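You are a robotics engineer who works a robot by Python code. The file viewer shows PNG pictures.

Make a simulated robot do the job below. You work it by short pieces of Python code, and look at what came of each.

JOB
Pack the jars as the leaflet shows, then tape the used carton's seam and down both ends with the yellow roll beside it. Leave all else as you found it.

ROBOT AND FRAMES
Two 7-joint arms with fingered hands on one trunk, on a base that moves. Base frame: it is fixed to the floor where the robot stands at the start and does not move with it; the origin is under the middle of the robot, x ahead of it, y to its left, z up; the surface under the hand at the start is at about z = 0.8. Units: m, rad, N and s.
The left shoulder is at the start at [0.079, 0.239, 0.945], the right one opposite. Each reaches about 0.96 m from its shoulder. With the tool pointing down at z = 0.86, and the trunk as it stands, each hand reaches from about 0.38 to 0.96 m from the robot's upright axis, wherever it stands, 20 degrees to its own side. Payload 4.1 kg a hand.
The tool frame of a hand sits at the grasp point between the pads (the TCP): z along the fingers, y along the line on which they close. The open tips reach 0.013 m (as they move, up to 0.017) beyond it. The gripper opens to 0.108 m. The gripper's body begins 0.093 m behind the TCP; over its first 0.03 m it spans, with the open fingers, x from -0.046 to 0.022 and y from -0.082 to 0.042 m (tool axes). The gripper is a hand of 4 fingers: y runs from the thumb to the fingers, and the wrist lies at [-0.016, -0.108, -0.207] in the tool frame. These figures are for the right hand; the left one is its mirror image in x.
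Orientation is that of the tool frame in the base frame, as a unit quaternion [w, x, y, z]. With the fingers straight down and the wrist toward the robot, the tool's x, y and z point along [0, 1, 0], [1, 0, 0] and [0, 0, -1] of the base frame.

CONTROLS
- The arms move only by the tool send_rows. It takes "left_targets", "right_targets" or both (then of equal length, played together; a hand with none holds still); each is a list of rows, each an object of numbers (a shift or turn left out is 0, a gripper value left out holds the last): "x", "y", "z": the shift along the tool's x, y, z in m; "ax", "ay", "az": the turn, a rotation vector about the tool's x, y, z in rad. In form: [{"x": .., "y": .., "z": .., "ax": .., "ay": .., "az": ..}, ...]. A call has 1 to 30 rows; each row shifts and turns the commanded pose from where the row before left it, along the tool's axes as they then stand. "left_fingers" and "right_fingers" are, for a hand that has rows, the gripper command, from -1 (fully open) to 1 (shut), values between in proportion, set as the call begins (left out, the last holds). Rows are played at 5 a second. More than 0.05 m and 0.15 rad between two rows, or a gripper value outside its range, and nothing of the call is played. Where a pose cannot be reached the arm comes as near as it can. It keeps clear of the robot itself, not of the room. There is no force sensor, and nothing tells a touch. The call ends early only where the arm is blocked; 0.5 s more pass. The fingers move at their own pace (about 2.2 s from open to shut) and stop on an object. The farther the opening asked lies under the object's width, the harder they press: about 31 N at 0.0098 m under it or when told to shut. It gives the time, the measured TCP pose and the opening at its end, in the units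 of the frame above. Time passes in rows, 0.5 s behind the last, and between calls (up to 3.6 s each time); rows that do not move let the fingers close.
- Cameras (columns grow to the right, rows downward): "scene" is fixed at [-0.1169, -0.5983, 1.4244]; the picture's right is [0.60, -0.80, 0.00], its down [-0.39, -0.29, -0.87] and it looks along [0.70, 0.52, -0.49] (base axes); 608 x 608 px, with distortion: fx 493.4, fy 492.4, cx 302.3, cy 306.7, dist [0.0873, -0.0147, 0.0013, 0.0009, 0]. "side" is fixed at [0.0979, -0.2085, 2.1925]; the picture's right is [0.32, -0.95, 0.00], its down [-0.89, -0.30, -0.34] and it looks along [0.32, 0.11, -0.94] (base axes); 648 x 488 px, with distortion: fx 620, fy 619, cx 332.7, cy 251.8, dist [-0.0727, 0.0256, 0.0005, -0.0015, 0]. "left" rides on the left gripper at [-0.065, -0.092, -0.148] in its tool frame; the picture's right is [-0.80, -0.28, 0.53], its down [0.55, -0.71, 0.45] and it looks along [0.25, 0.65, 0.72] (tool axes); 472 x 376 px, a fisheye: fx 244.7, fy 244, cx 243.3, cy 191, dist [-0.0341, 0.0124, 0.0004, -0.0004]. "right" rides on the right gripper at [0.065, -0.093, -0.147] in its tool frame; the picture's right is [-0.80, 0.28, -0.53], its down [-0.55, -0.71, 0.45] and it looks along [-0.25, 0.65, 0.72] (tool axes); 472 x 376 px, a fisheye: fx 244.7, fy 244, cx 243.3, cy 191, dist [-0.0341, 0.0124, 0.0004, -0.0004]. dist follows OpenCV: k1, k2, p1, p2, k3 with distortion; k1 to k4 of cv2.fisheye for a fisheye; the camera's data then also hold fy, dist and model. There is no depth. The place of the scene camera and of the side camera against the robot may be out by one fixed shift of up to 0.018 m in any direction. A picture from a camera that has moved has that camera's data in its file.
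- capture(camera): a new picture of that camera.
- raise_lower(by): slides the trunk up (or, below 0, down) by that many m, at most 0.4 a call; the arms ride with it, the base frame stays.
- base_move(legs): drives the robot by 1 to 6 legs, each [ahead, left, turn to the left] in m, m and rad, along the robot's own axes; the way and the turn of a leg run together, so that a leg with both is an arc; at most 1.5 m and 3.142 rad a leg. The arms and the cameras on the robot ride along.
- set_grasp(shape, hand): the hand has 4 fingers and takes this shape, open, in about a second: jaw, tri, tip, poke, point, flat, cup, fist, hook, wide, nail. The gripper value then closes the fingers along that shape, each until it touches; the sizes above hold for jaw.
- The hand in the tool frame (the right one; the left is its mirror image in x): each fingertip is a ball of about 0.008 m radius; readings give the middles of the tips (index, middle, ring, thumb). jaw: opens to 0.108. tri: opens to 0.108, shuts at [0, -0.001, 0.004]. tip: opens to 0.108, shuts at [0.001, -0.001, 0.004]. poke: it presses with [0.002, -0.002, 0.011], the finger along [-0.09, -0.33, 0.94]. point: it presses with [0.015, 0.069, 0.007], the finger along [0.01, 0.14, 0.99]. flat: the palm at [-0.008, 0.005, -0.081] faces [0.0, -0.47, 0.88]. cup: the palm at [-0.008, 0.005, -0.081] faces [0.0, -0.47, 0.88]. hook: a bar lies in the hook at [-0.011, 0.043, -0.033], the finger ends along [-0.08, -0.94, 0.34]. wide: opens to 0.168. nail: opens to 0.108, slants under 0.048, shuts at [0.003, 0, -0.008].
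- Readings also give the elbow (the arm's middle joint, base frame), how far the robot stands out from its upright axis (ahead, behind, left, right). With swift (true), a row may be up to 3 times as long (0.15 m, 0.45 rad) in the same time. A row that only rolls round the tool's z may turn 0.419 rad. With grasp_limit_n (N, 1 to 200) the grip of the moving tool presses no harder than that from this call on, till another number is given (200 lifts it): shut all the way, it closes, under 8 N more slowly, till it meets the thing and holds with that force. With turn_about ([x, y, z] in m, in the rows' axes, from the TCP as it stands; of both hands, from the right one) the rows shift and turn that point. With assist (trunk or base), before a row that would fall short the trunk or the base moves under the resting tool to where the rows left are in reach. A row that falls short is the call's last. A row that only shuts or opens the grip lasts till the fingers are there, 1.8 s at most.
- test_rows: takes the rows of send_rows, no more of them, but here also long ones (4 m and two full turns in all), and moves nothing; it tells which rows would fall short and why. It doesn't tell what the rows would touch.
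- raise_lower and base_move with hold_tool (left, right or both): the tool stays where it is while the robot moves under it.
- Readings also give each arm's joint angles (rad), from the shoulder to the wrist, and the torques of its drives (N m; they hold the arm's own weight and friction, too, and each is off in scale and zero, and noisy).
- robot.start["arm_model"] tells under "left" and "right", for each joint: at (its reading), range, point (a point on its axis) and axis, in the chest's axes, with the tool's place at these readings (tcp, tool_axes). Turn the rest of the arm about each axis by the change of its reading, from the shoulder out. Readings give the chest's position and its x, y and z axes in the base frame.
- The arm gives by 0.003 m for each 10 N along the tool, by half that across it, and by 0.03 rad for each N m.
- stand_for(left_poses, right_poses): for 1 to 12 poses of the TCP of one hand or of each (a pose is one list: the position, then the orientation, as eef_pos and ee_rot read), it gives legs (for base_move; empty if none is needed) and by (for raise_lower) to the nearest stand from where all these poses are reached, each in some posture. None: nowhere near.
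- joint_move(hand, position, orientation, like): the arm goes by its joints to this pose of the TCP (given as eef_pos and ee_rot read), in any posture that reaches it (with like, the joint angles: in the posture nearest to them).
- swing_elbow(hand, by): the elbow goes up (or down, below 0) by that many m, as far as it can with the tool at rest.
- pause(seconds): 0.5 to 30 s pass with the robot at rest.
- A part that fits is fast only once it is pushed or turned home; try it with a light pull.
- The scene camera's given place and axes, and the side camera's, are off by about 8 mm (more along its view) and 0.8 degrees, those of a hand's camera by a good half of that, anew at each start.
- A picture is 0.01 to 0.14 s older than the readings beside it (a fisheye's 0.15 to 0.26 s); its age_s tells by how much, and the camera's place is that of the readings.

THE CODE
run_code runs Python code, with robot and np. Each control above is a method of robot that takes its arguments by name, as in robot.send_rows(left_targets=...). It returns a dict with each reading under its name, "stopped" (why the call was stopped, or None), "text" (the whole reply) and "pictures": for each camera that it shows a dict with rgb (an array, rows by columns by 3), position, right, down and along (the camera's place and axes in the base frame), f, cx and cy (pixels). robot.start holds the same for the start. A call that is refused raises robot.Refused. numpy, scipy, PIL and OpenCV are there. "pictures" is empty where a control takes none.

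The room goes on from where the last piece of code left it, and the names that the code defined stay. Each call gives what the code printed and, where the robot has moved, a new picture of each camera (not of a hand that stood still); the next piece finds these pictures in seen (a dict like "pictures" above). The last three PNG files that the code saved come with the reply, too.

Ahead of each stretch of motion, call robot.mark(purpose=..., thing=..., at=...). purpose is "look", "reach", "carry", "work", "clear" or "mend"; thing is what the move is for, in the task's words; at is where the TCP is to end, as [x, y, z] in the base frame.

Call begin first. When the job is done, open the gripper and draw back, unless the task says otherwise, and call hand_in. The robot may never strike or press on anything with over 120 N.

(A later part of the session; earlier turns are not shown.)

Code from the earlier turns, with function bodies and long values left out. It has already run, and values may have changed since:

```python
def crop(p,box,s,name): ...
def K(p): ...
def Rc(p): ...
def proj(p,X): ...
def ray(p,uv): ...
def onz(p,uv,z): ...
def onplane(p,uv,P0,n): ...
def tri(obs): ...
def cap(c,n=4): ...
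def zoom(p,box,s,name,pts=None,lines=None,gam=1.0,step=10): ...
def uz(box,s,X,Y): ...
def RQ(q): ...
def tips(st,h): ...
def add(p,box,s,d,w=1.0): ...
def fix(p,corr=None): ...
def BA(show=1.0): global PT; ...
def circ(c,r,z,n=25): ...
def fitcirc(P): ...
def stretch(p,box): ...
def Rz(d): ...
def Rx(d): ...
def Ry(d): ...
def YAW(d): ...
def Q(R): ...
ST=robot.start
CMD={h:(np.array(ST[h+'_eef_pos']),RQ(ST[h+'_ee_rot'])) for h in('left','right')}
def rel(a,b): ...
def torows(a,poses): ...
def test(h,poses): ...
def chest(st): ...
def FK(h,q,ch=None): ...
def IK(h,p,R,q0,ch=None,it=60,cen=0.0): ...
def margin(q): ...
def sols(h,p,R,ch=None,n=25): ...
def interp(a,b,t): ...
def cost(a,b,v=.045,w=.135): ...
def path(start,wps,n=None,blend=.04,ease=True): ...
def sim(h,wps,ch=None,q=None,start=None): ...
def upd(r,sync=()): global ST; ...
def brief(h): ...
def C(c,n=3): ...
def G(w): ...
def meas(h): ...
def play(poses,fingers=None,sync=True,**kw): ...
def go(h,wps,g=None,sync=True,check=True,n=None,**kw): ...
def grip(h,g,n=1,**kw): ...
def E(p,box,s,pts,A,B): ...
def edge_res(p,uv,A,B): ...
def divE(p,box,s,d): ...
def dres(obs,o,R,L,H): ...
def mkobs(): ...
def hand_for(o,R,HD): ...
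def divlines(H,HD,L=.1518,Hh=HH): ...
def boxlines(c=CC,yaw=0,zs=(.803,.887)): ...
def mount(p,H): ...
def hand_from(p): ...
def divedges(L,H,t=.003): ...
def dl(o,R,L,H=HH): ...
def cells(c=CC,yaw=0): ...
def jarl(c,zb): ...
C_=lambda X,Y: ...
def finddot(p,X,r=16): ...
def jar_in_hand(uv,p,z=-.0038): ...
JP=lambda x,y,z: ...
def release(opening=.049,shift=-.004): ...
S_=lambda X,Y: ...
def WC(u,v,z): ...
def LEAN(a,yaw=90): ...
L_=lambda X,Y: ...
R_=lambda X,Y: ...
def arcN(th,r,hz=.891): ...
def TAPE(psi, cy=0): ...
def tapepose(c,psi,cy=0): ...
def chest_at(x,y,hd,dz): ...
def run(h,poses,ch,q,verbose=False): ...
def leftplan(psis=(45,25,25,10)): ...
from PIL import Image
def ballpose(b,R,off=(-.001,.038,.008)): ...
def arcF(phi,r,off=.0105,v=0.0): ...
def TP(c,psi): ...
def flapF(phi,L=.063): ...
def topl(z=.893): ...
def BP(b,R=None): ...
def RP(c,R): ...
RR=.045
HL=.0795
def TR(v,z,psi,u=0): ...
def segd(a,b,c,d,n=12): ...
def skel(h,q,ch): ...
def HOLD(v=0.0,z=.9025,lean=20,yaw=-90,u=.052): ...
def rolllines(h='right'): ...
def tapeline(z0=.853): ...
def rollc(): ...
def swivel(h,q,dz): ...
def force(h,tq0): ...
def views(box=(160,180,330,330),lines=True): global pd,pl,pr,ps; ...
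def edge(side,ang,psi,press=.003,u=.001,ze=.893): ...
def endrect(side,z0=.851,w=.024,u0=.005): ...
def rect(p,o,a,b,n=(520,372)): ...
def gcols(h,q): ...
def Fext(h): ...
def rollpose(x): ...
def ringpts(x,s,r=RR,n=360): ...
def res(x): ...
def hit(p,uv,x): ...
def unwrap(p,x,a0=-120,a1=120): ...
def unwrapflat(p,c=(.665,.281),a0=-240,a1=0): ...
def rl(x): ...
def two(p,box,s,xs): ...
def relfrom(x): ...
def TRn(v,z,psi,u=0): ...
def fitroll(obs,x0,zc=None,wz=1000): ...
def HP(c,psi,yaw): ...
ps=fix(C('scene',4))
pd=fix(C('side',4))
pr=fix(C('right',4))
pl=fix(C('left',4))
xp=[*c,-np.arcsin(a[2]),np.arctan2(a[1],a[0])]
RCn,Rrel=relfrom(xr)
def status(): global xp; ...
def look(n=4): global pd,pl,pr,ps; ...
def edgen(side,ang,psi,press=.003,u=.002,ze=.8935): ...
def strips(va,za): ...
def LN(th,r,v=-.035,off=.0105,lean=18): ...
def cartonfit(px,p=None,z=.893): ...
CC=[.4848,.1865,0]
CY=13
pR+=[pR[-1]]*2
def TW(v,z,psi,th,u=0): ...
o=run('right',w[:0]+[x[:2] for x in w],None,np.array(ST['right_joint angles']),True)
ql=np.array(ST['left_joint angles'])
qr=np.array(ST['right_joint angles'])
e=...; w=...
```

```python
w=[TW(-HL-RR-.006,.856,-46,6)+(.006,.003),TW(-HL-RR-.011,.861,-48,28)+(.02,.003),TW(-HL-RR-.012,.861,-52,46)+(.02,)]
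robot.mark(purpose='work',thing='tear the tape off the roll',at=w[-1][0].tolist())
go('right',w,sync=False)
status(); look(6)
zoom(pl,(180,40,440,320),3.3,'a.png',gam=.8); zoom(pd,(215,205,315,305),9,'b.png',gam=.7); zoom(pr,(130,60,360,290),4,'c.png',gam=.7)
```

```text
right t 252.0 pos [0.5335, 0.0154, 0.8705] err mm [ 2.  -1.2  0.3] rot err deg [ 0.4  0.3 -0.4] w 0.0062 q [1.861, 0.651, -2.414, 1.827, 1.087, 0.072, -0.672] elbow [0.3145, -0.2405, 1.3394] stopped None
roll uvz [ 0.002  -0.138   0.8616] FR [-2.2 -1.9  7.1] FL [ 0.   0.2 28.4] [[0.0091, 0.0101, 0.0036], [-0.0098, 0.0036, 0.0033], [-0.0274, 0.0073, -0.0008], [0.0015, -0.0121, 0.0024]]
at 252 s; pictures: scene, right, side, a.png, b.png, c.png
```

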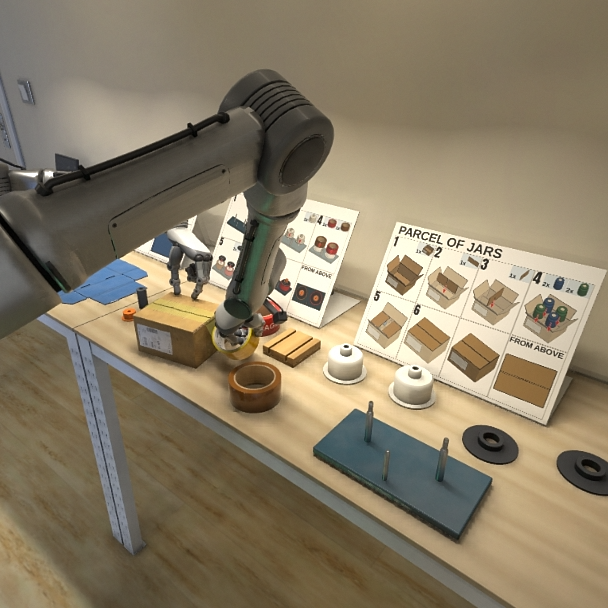

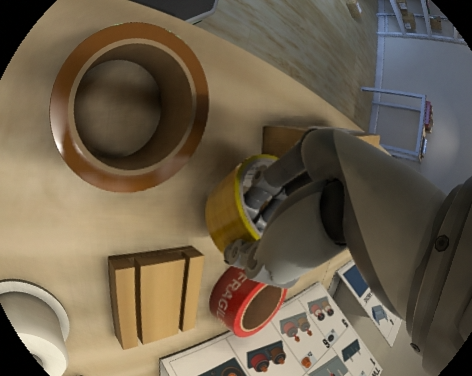

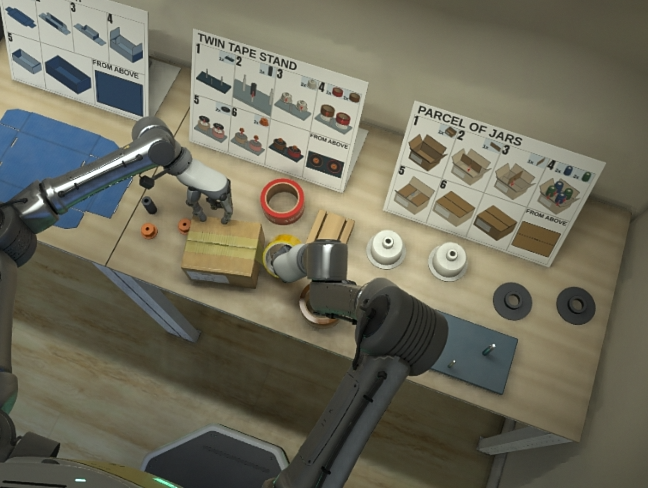

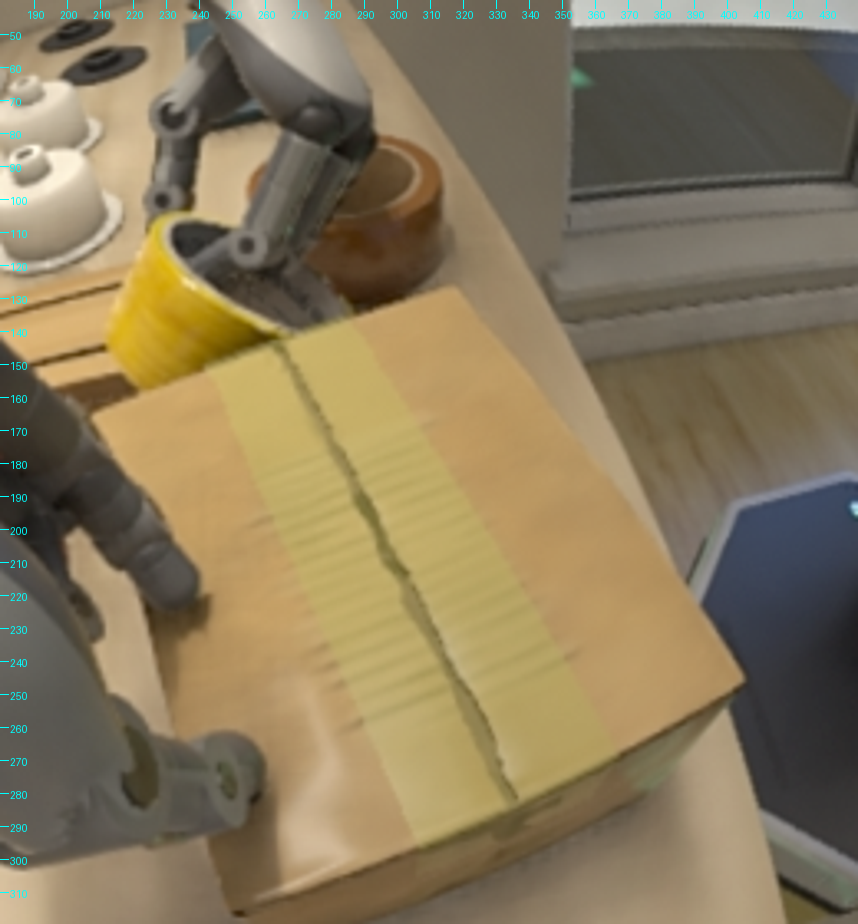

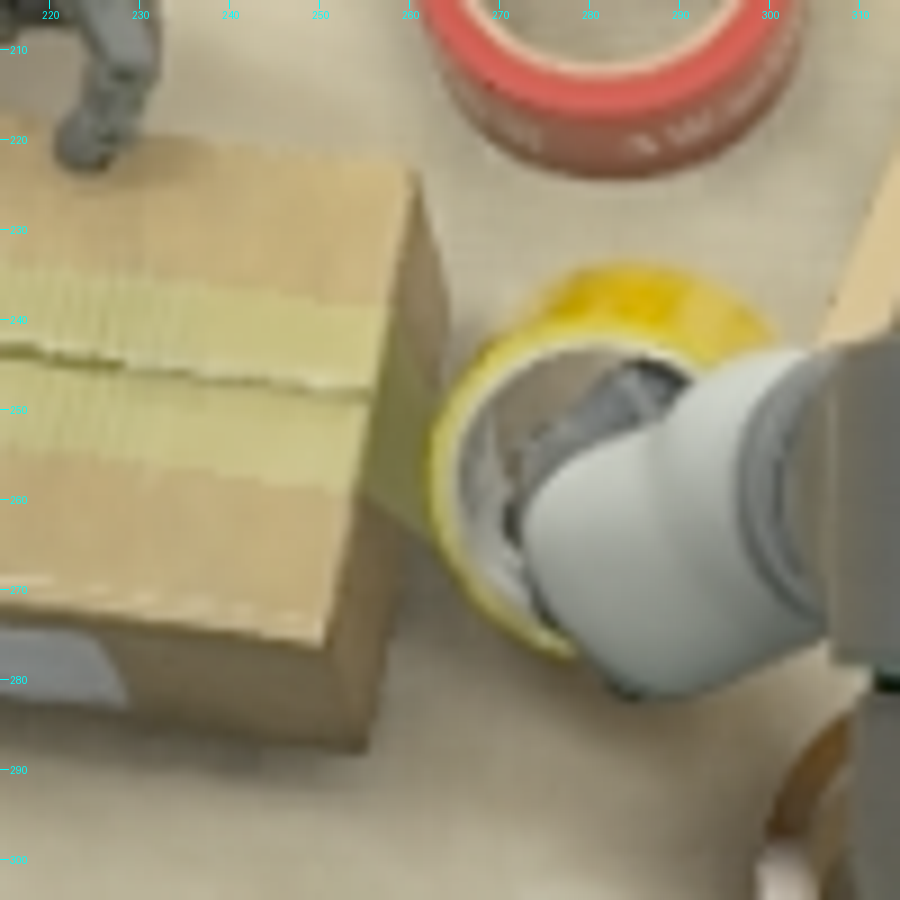

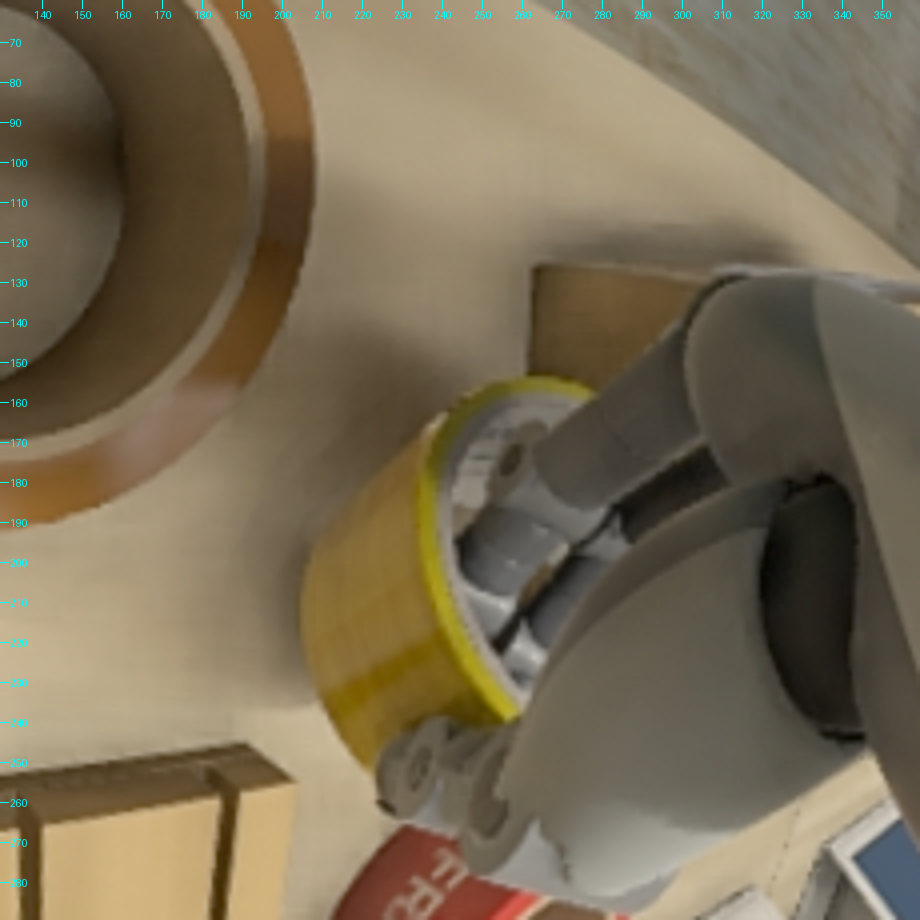

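```python
look(10)
zoom(ps,(180,295,260,375),12,'a.png',gam=.7,step=5)
zoom(ps,(180,295,260,375),12,'b.png',gam=.7,step=5,lines=[endrect(-1,u0=-.002)]+rl(xp))
zoom(pd,(240,225,285,280),17,'c.png',gam=.6,step=5,lines=[endrect(-1,u0=-.002)])
```

```text
at 252 s; pictures: a.png, b.png, c.png
```

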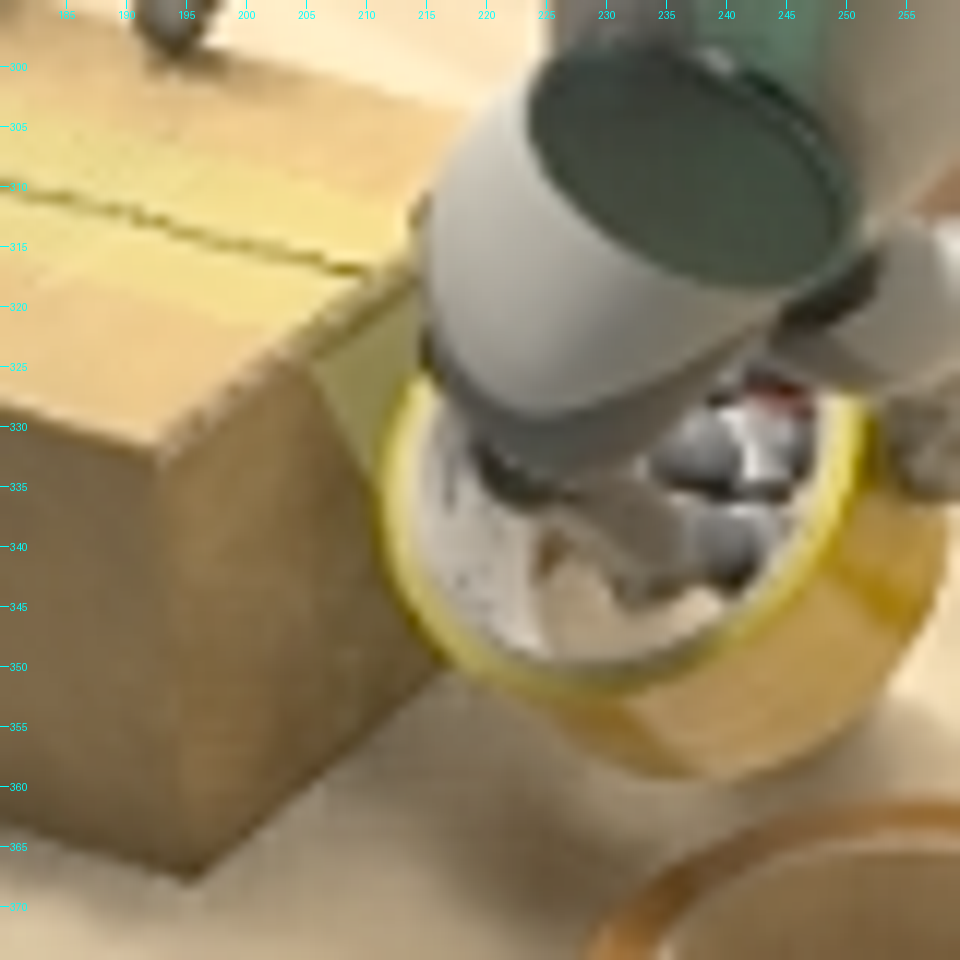

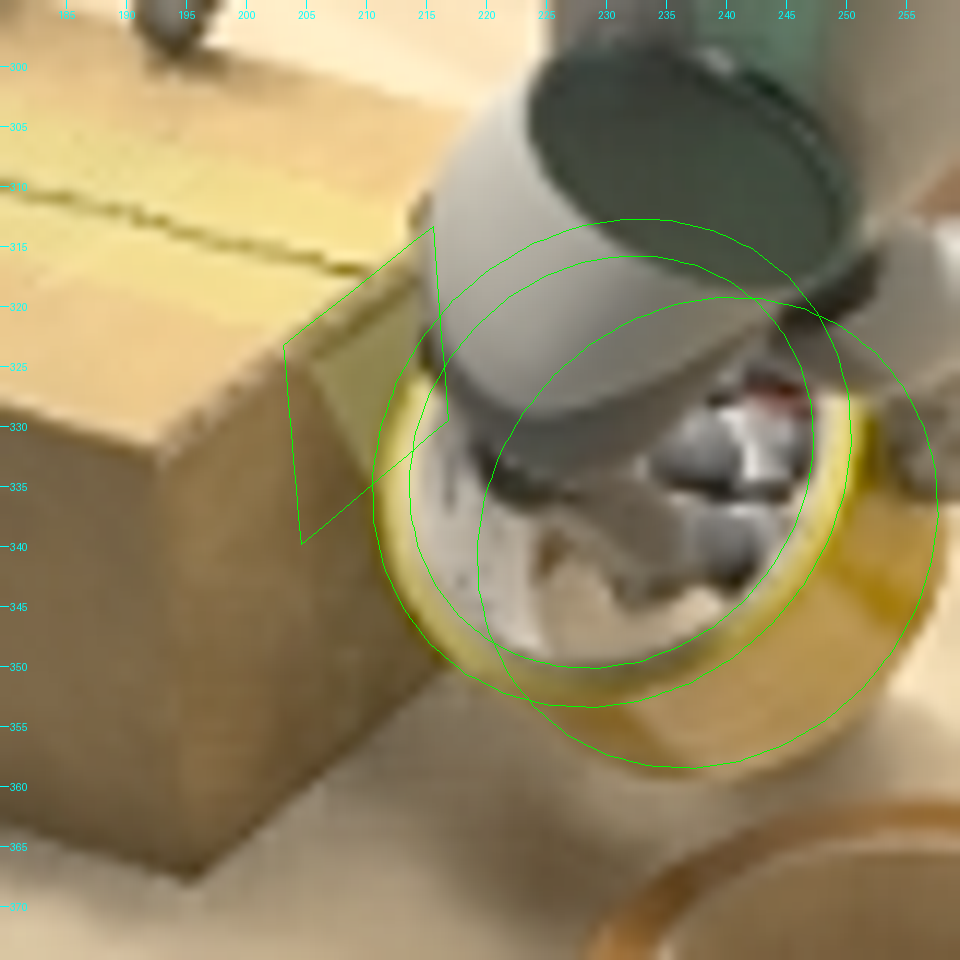

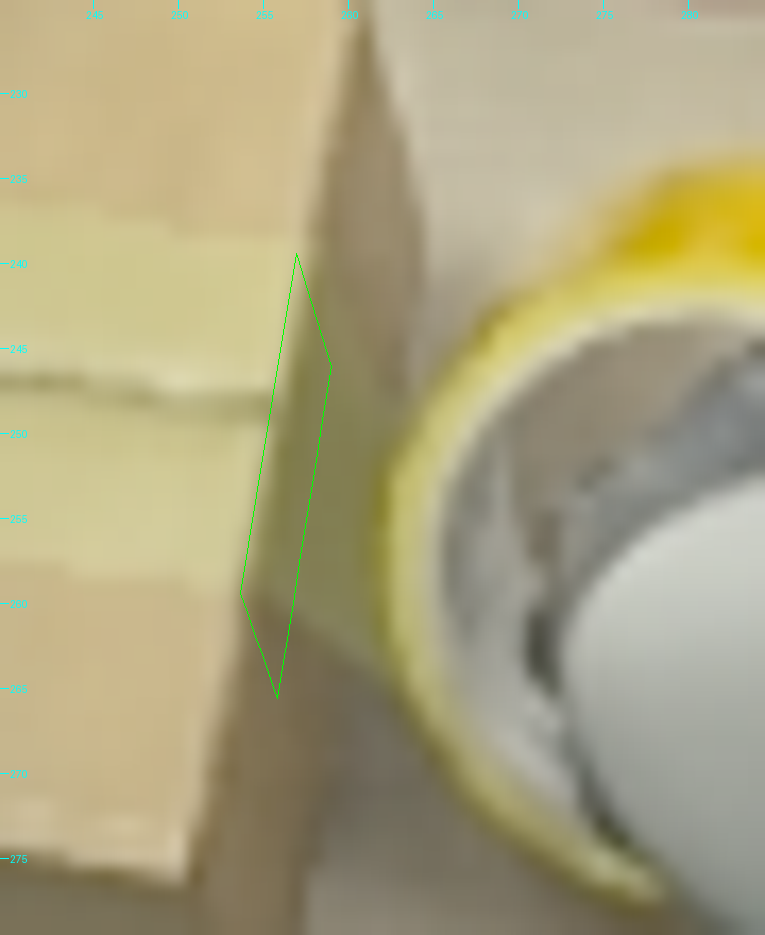

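```python
def toC(P): return Rz(-CY)@(np.array(P)-np.array([CC[0],CC[1],0]))
A,e=tri([(pd,(255,259.6)),(ps,(205.5,324.5))]); print(toC(A).round(4),e)
n1=np.cross(ray(pd,(255,259.6)),ray(pd,(262.3,264))); n2=np.cross(ray(ps,(205.5,324.5)),ray(ps,(210.3,334.5)))
d=np.cross(n1,n2); d/=np.linalg.norm(d); d*=-np.sign(d[2]); print('dir',(Rz(-CY)@d).round(3))
p,R=meas('right'); c=p+R@RCn; ax=R@Rrel[:,2]; print('centre',toC(c).round(4),'axis',(Rz(-CY)@ax).round(3))
dn=np.array([0,0,-1.]); dn-=ax*(dn@ax); dn/=np.linalg.norm(dn); sd=np.cross(ax,dn)
M=WC(-.002,-HL,.889)
for ang in range(-90,91,15):
    q=c+RR*(np.cos(np.radians(ang))*dn+np.sin(np.radians(ang))*sd); v=q-M; print(ang,toC(q).round(3),(Rz(-CY)@v/np.linalg.norm(v)).round(2),'tangent dot %.2f'%(v@(q-c)/np.linalg.norm(v)/RR))
```

```text
[-0.0242 -0.0827  0.8896] [array([ 0.4, -0.3]), array([-0.5,  0.1])]
dir [ 0.078 -0.342 -0.937]
centre [ 0.002  -0.138   0.8616] axis [ 0.692 -0.    -0.722]
-90 [ 0.002 -0.183  0.862] [ 0.04 -0.97 -0.26] tangent dot 0.97
-75 [-0.006 -0.181  0.854] [-0.04 -0.94 -0.33] tangent dot 0.98
-60 [-0.014 -0.177  0.846] [-0.11 -0.91 -0.4 ] tangent dot 0.97
-45 [-0.021 -0.17   0.84 ] [-0.18 -0.86 -0.47] tangent dot 0.93
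-30 [-0.026 -0.16   0.835] [-0.24 -0.81 -0.54] tangent dot 0.88
-15 [-0.029 -0.15   0.831] [-0.29 -0.74 -0.61] tangent dot 0.80
0 [-0.03  -0.138  0.83 ] [-0.33 -0.67 -0.67] tangent dot 0.70
15 [-0.029 -0.126  0.831] [-0.35 -0.59 -0.73] tangent dot 0.57
30 [-0.026 -0.115  0.835] [-0.35 -0.52 -0.78] tangent dot 0.43
45 [-0.021 -0.106  0.84 ] [-0.32 -0.45 -0.83] tangent dot 0.25
60 [-0.014 -0.099  0.846] [-0.25 -0.4  -0.88] tangent dot 0.05
75 [-0.006 -0.095  0.854] [-0.11 -0.39 -0.91] tangent dot -0.19
90 [ 0.002 -0.093  0.862] [ 0.13 -0.44 -0.89] tangent dot -0.44
at 252 s; pictures: none, as the robot has not moved
```

```python
o=WC(.045,.095,.895); A=WC(.045,-.095,.895)-o; B=WC(-.045,.095,.895)-o
ims=[rect(p,o,A,B,(950,450)) for p in (pl,pd)]
def chroma(im):
    f=im.astype(float); c=(f[...,1]/f[...,0]); lo,hi=np.percentile(c,[2,98]); return np.repeat(np.clip((c-lo)/(hi-lo)*255,0,255).astype(np.uint8)[...,None],3,2)
Image.fromarray(np.vstack(ims)).save('a.png'); Image.fromarray(np.vstack([chroma(i) for i in ims])).save('b.png')
zoom(pl,(285,255,395,325),9,'c.png',gam=.7,step=5,lines=[endrect(1,z0=.855,u0=-.003)])
```

```text
at 252 s; pictures: a.png, b.png, c.png
```

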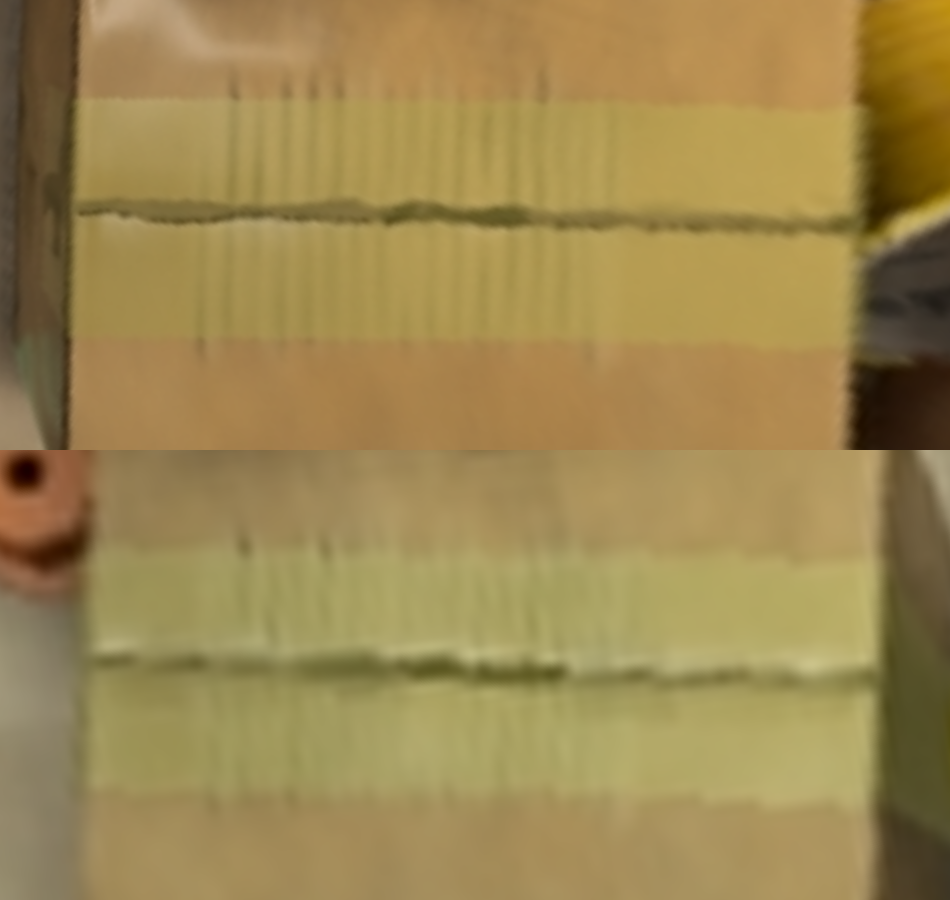

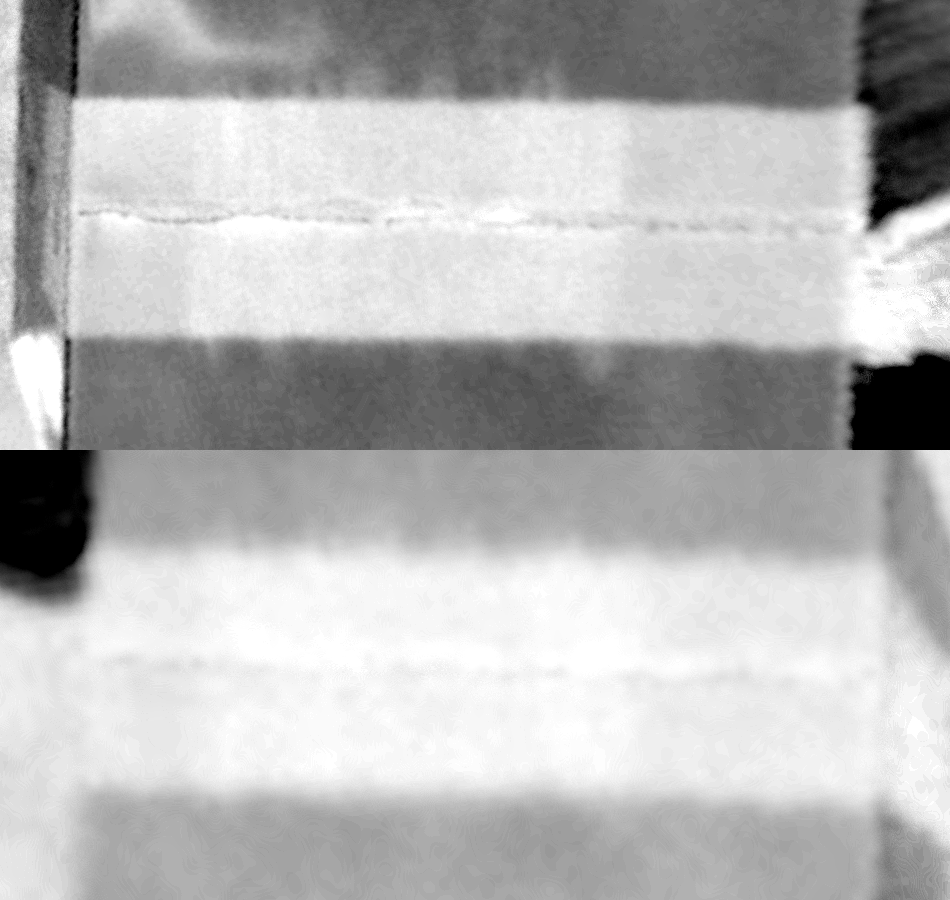

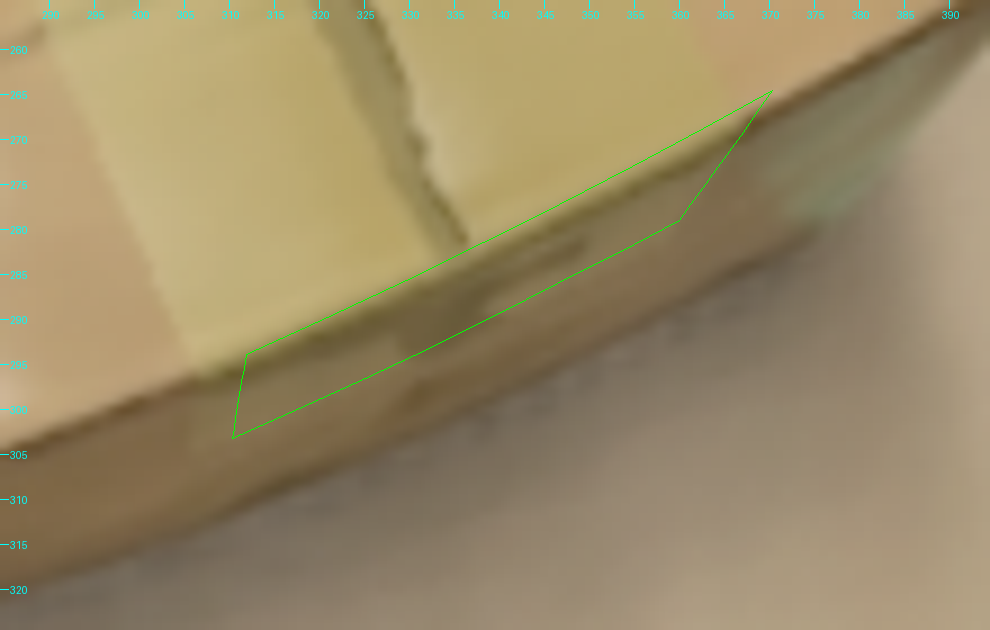

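```python
w=[TW(-HL-RR-.011,.861,-48,26,-.001)+(.02,.003),TW(-HL-RR-.005,.857,-45,0,-.003)+(.02,.002),TW(-HL-RR+.013,.853,-45,0,-.004)+(.005,)]
pR=path(CMD['right'],w); pR+=[pR[-1]]*4
robot.mark(purpose='work',thing='tape on the right end',at=w[-1][0].tolist())
play({'right':pR},sync=False)
status(); look(6); print(ST['right_joint torques'])
zoom(pl,(200,70,340,190),7,'a.png',gam=.8,lines=rl(xp)); zoom(pd,(170,200,310,320),7,'b.png',lines=[topl()]+rl(xp)); zoom(ps,(175,290,265,380),10,'c.png',gam=.7)
```

```text
right t 255.5 pos [0.516, 0.0311, 0.8705] err mm [ 3.1 -8.6  1.1] rot err deg [ 0.4  0.  -0.8] w 0.0062 q [0.883, 0.812, -1.527, 1.895, -0.344, -0.639, -0.634] elbow [0.2245, -0.3798, 1.0457] stopped None
roll uvz [-0.0024 -0.1205  0.8544] FR [  7.9 -11.2   2.2] FL [-0.1  1.  29.2] [[0.0088, 0.0074, 0.0015], [-0.01, 0.0018, 0.0034], [-0.0264, 0.006, -0.0021], [-0.0004, -0.013, 0.0015]]
[16.37, -3.69, 7.88, 11.57, -1.22, 4.01, -0.23]
at 256 s; pictures: scene, right, side, a.png, b.png, c.png
```

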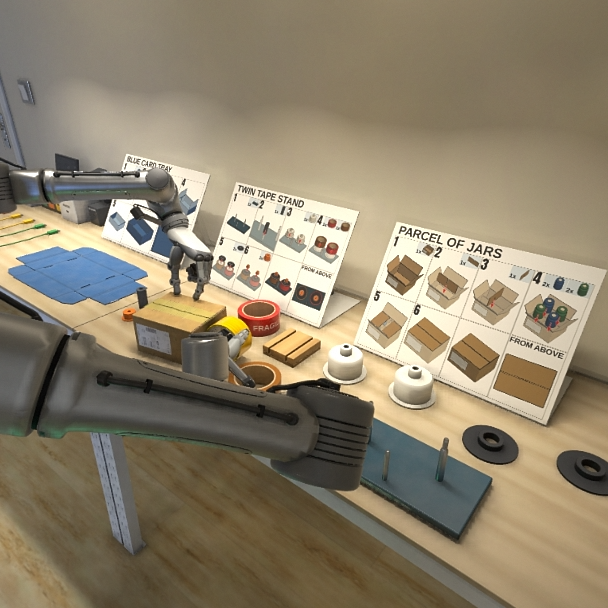

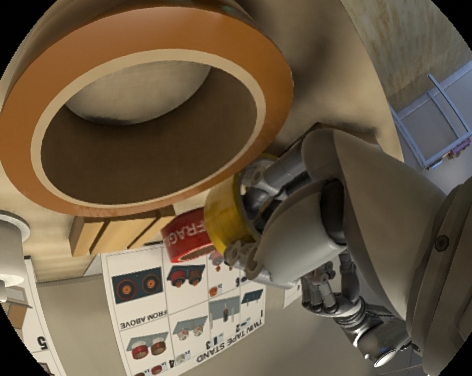

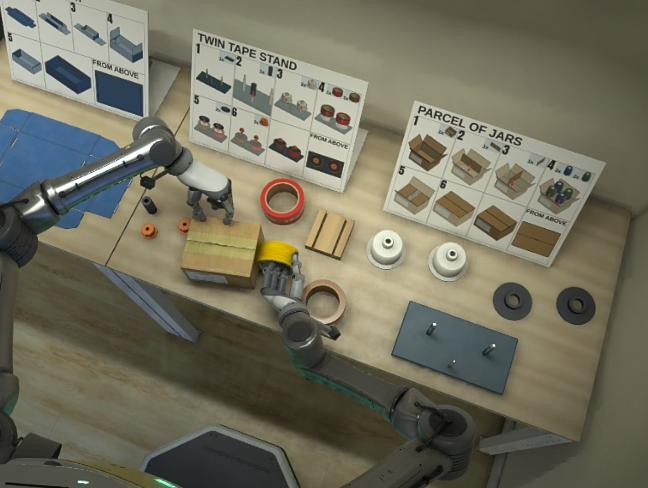

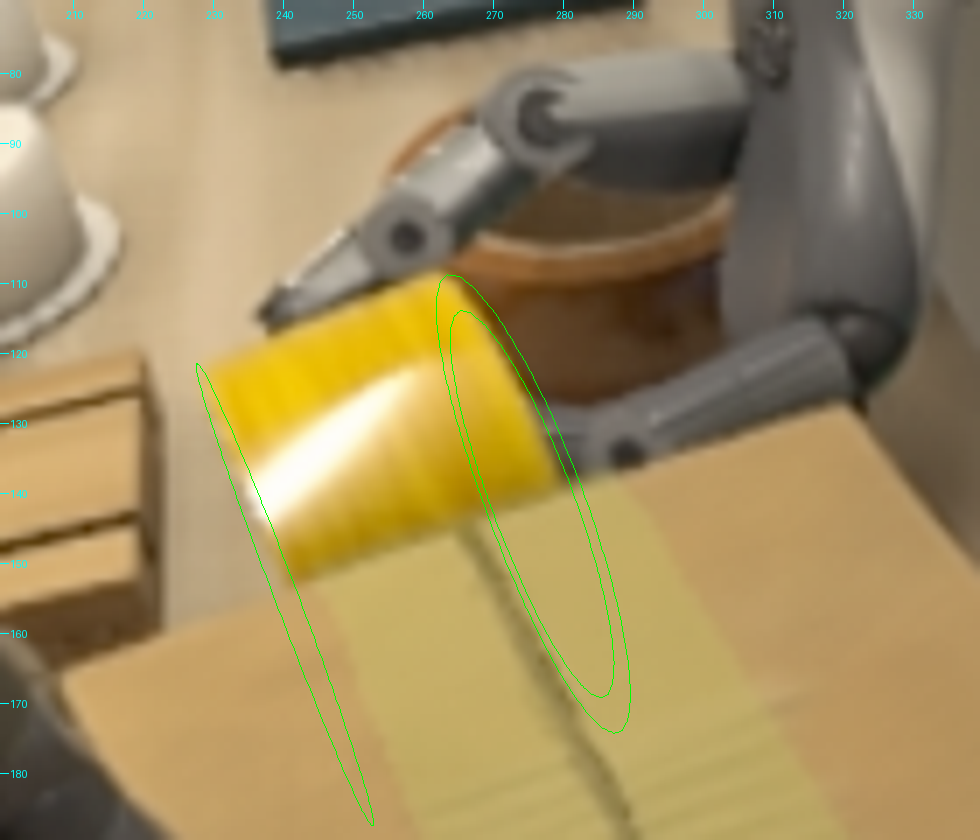

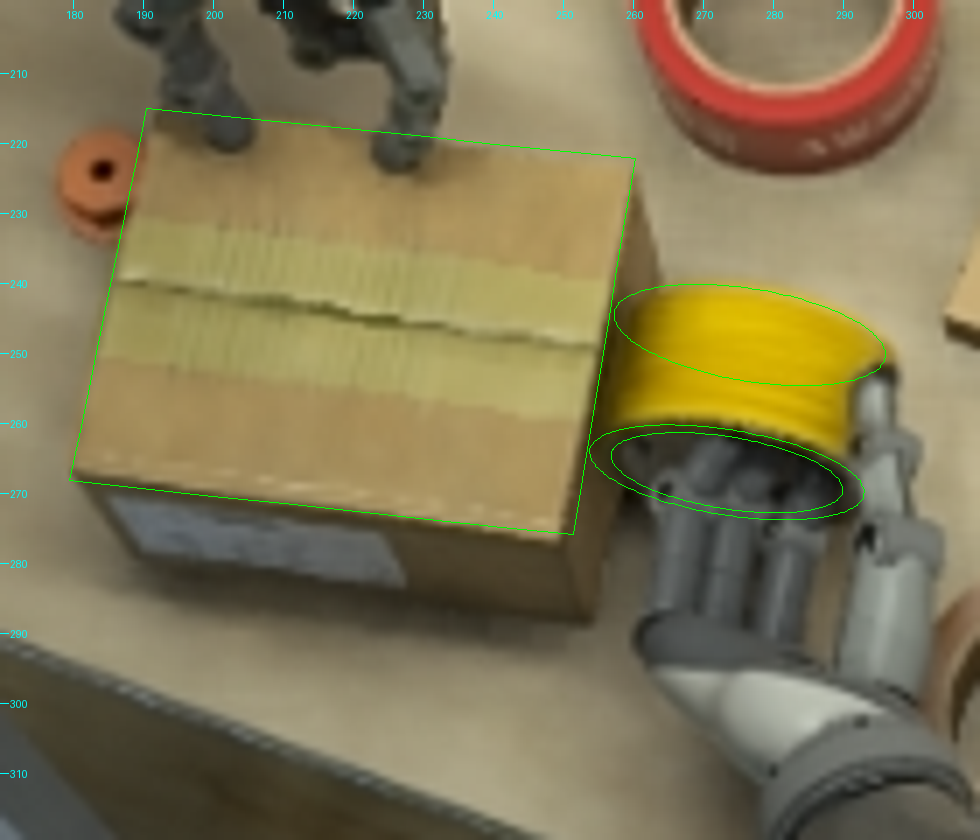

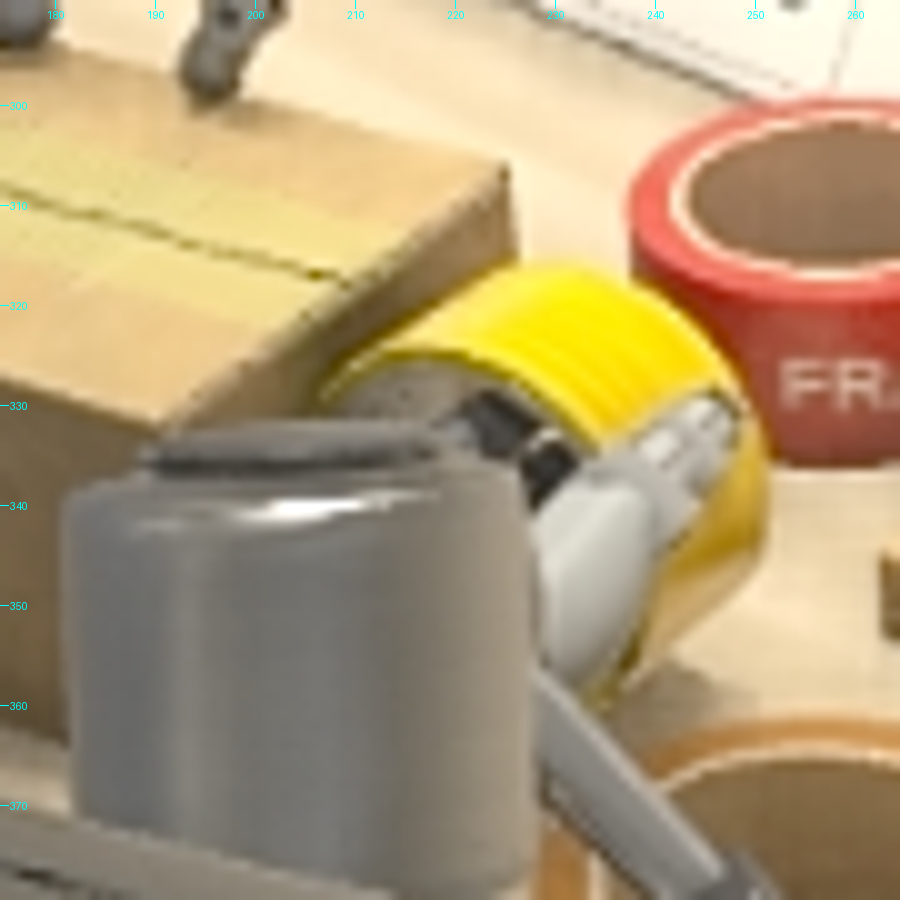

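```python
w=[TW(-HL-RR-.010,.854,-43,0,-.003)+(.007,)]
robot.mark(purpose='work',thing='tear the tape off the roll',at=w[-1][0].tolist())
go('right',w,sync=False)
status(); look(8)
zoom(pd,(240,225,285,280),17,'b.png',gam=.6,step=5,lines=[endrect(-1,u0=-.002)]); zoom(ps,(185,295,255,365),13,'c.png',gam=.7,step=5)
```

```text
right t 257.0 pos [0.5191, 0.0184, 0.8717] err mm [0.2 0.3 0. ] rot err deg [ 0.4  0.2 -0.4] w 0.0063 q [0.894, 0.848, -1.536, 1.902, -0.335, -0.614, -0.649] elbow [0.2219, -0.3888, 1.0558] stopped None
roll uvz [-0.0026 -0.1341  0.8543] FR [1.6 2.3 1.9] FL [ 0.4 -0.8 28.6] [[0.0078, 0.0098, 0.003], [-0.0105, 0.0029, 0.0033], [-0.0272, 0.0058, -0.0013], [0.0009, -0.0105, 0.0027]]
at 257 s; pictures: scene, right, side, b.png, c.png
```

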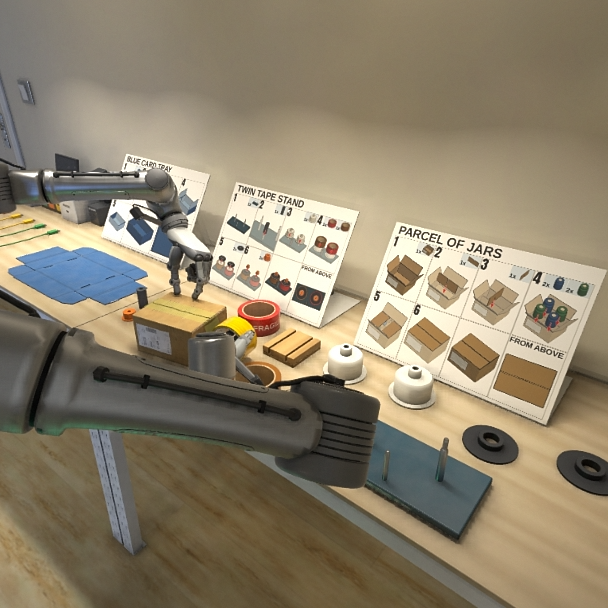

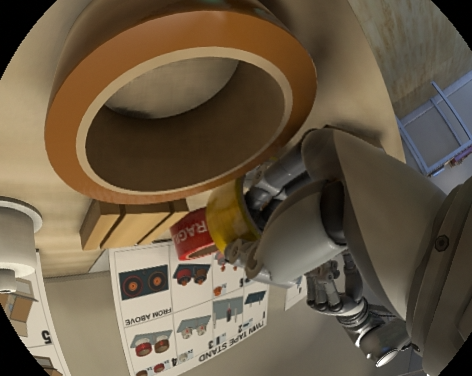

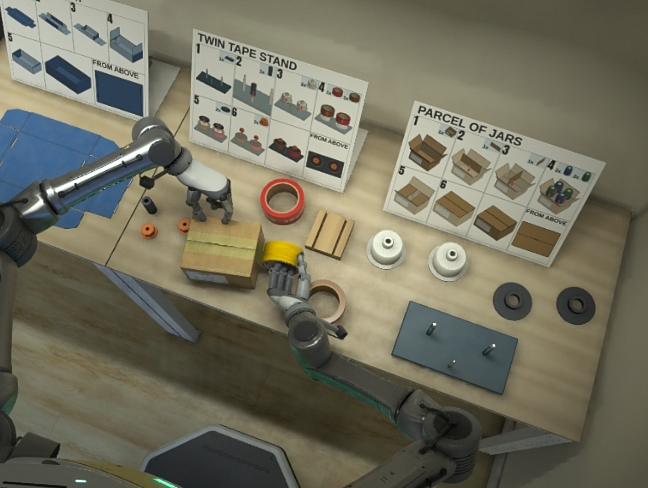

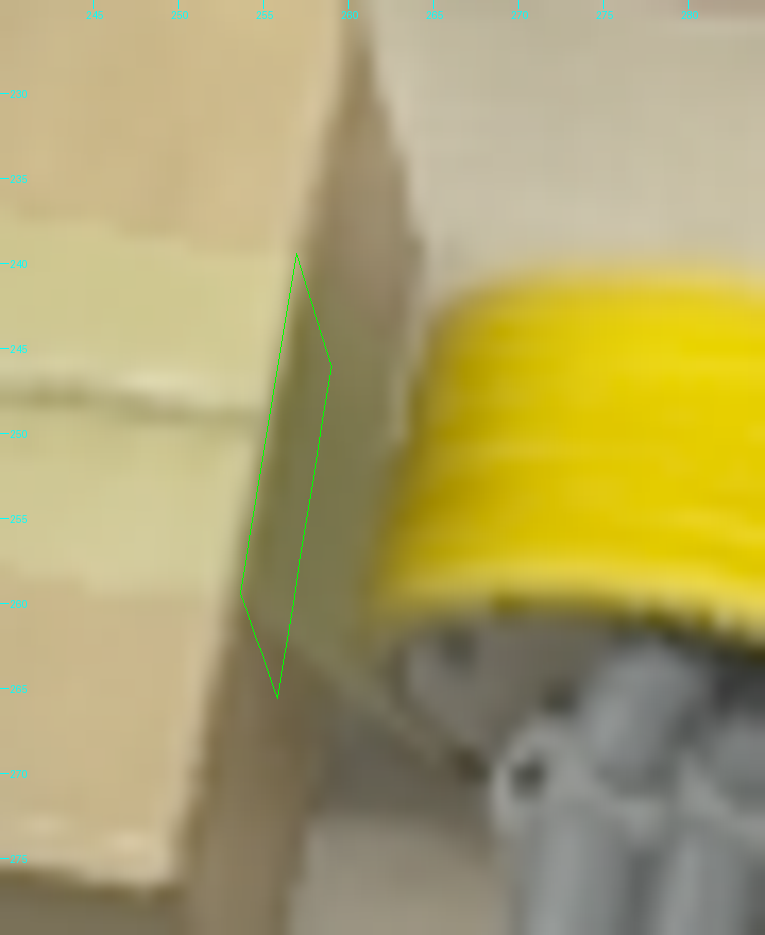

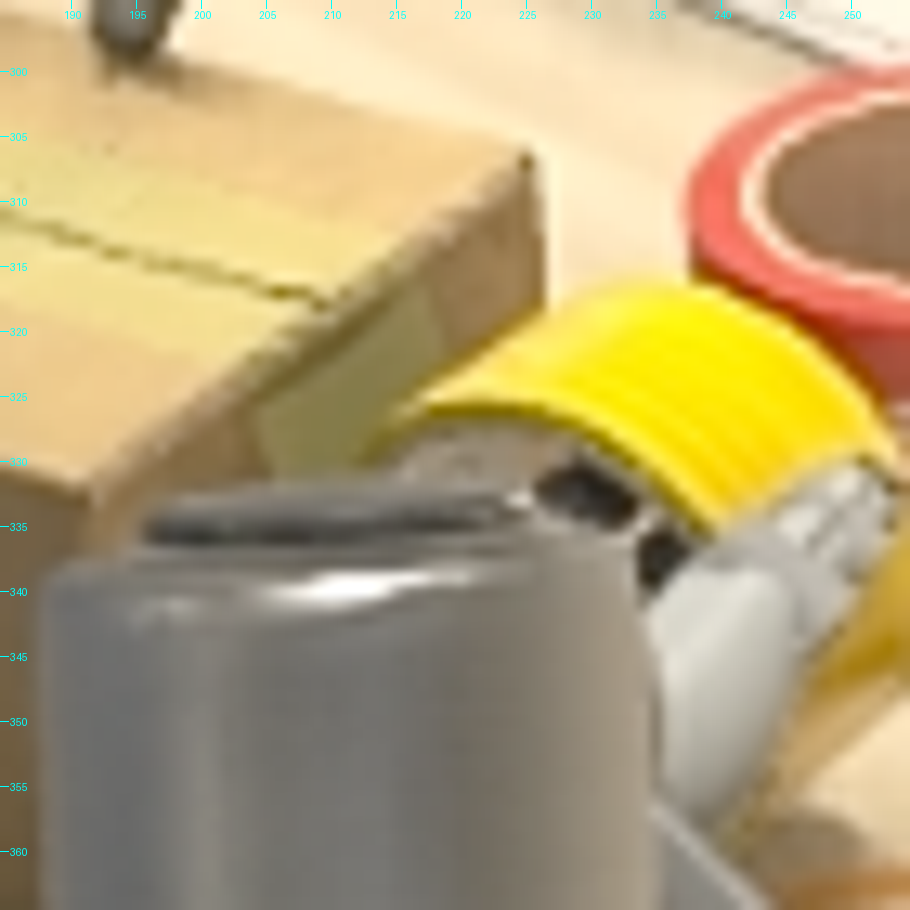

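```python
CC=[.4845,.1870,0]; CY=12.3
w=[TW(-HL-RR-.009,.860,-47,25,.004)+(.02,.003),TW(-HL-RR-.009,.859,-54,48,.011)+(.02,.003),TW(-HL-RR-.009,.855,-65,70,.017)+(.02,.003),TW(-HL-RR-.009,.850,-80,92,.02)+(.02,)]
robot.mark(purpose='work',thing='tear the tape off the roll',at=w[-1][0].tolist())
go('right',w,sync=False)
status(); look(8)
zoom(pd,(235,215,315,295),11,'b.png',gam=.6,step=5); zoom(ps,(180,290,270,375),11,'c.png',gam=.7,step=5); zoom(pl,(180,40,340,200),6,'a.png',gam=.8)
```

```text
right t 260.4 pos [0.5345, 0.0191, 0.8538] err mm [ 1.4 -0.5  1.9] rot err deg [ 0.5  0.7 -0.2] w 0.0058 q [1.674, 0.419, -2.562, 0.991, 0.335, 1.075, 0.993] elbow [0.3427, -0.1788, 1.2422] stopped None
roll uvz [ 0.0214 -0.1343  0.8522] FR [-3.2 -0.   4.4] FL [ 2.3 -1.6 27.9] [[0.0078, 0.0103, 0.0025], [-0.0094, 0.0032, 0.0029], [-0.0266, 0.0068, -0.0012], [0.0009, -0.0105, 0.0027]]
at 260 s; pictures: scene, right, side, b.png, c.png, a.png
```

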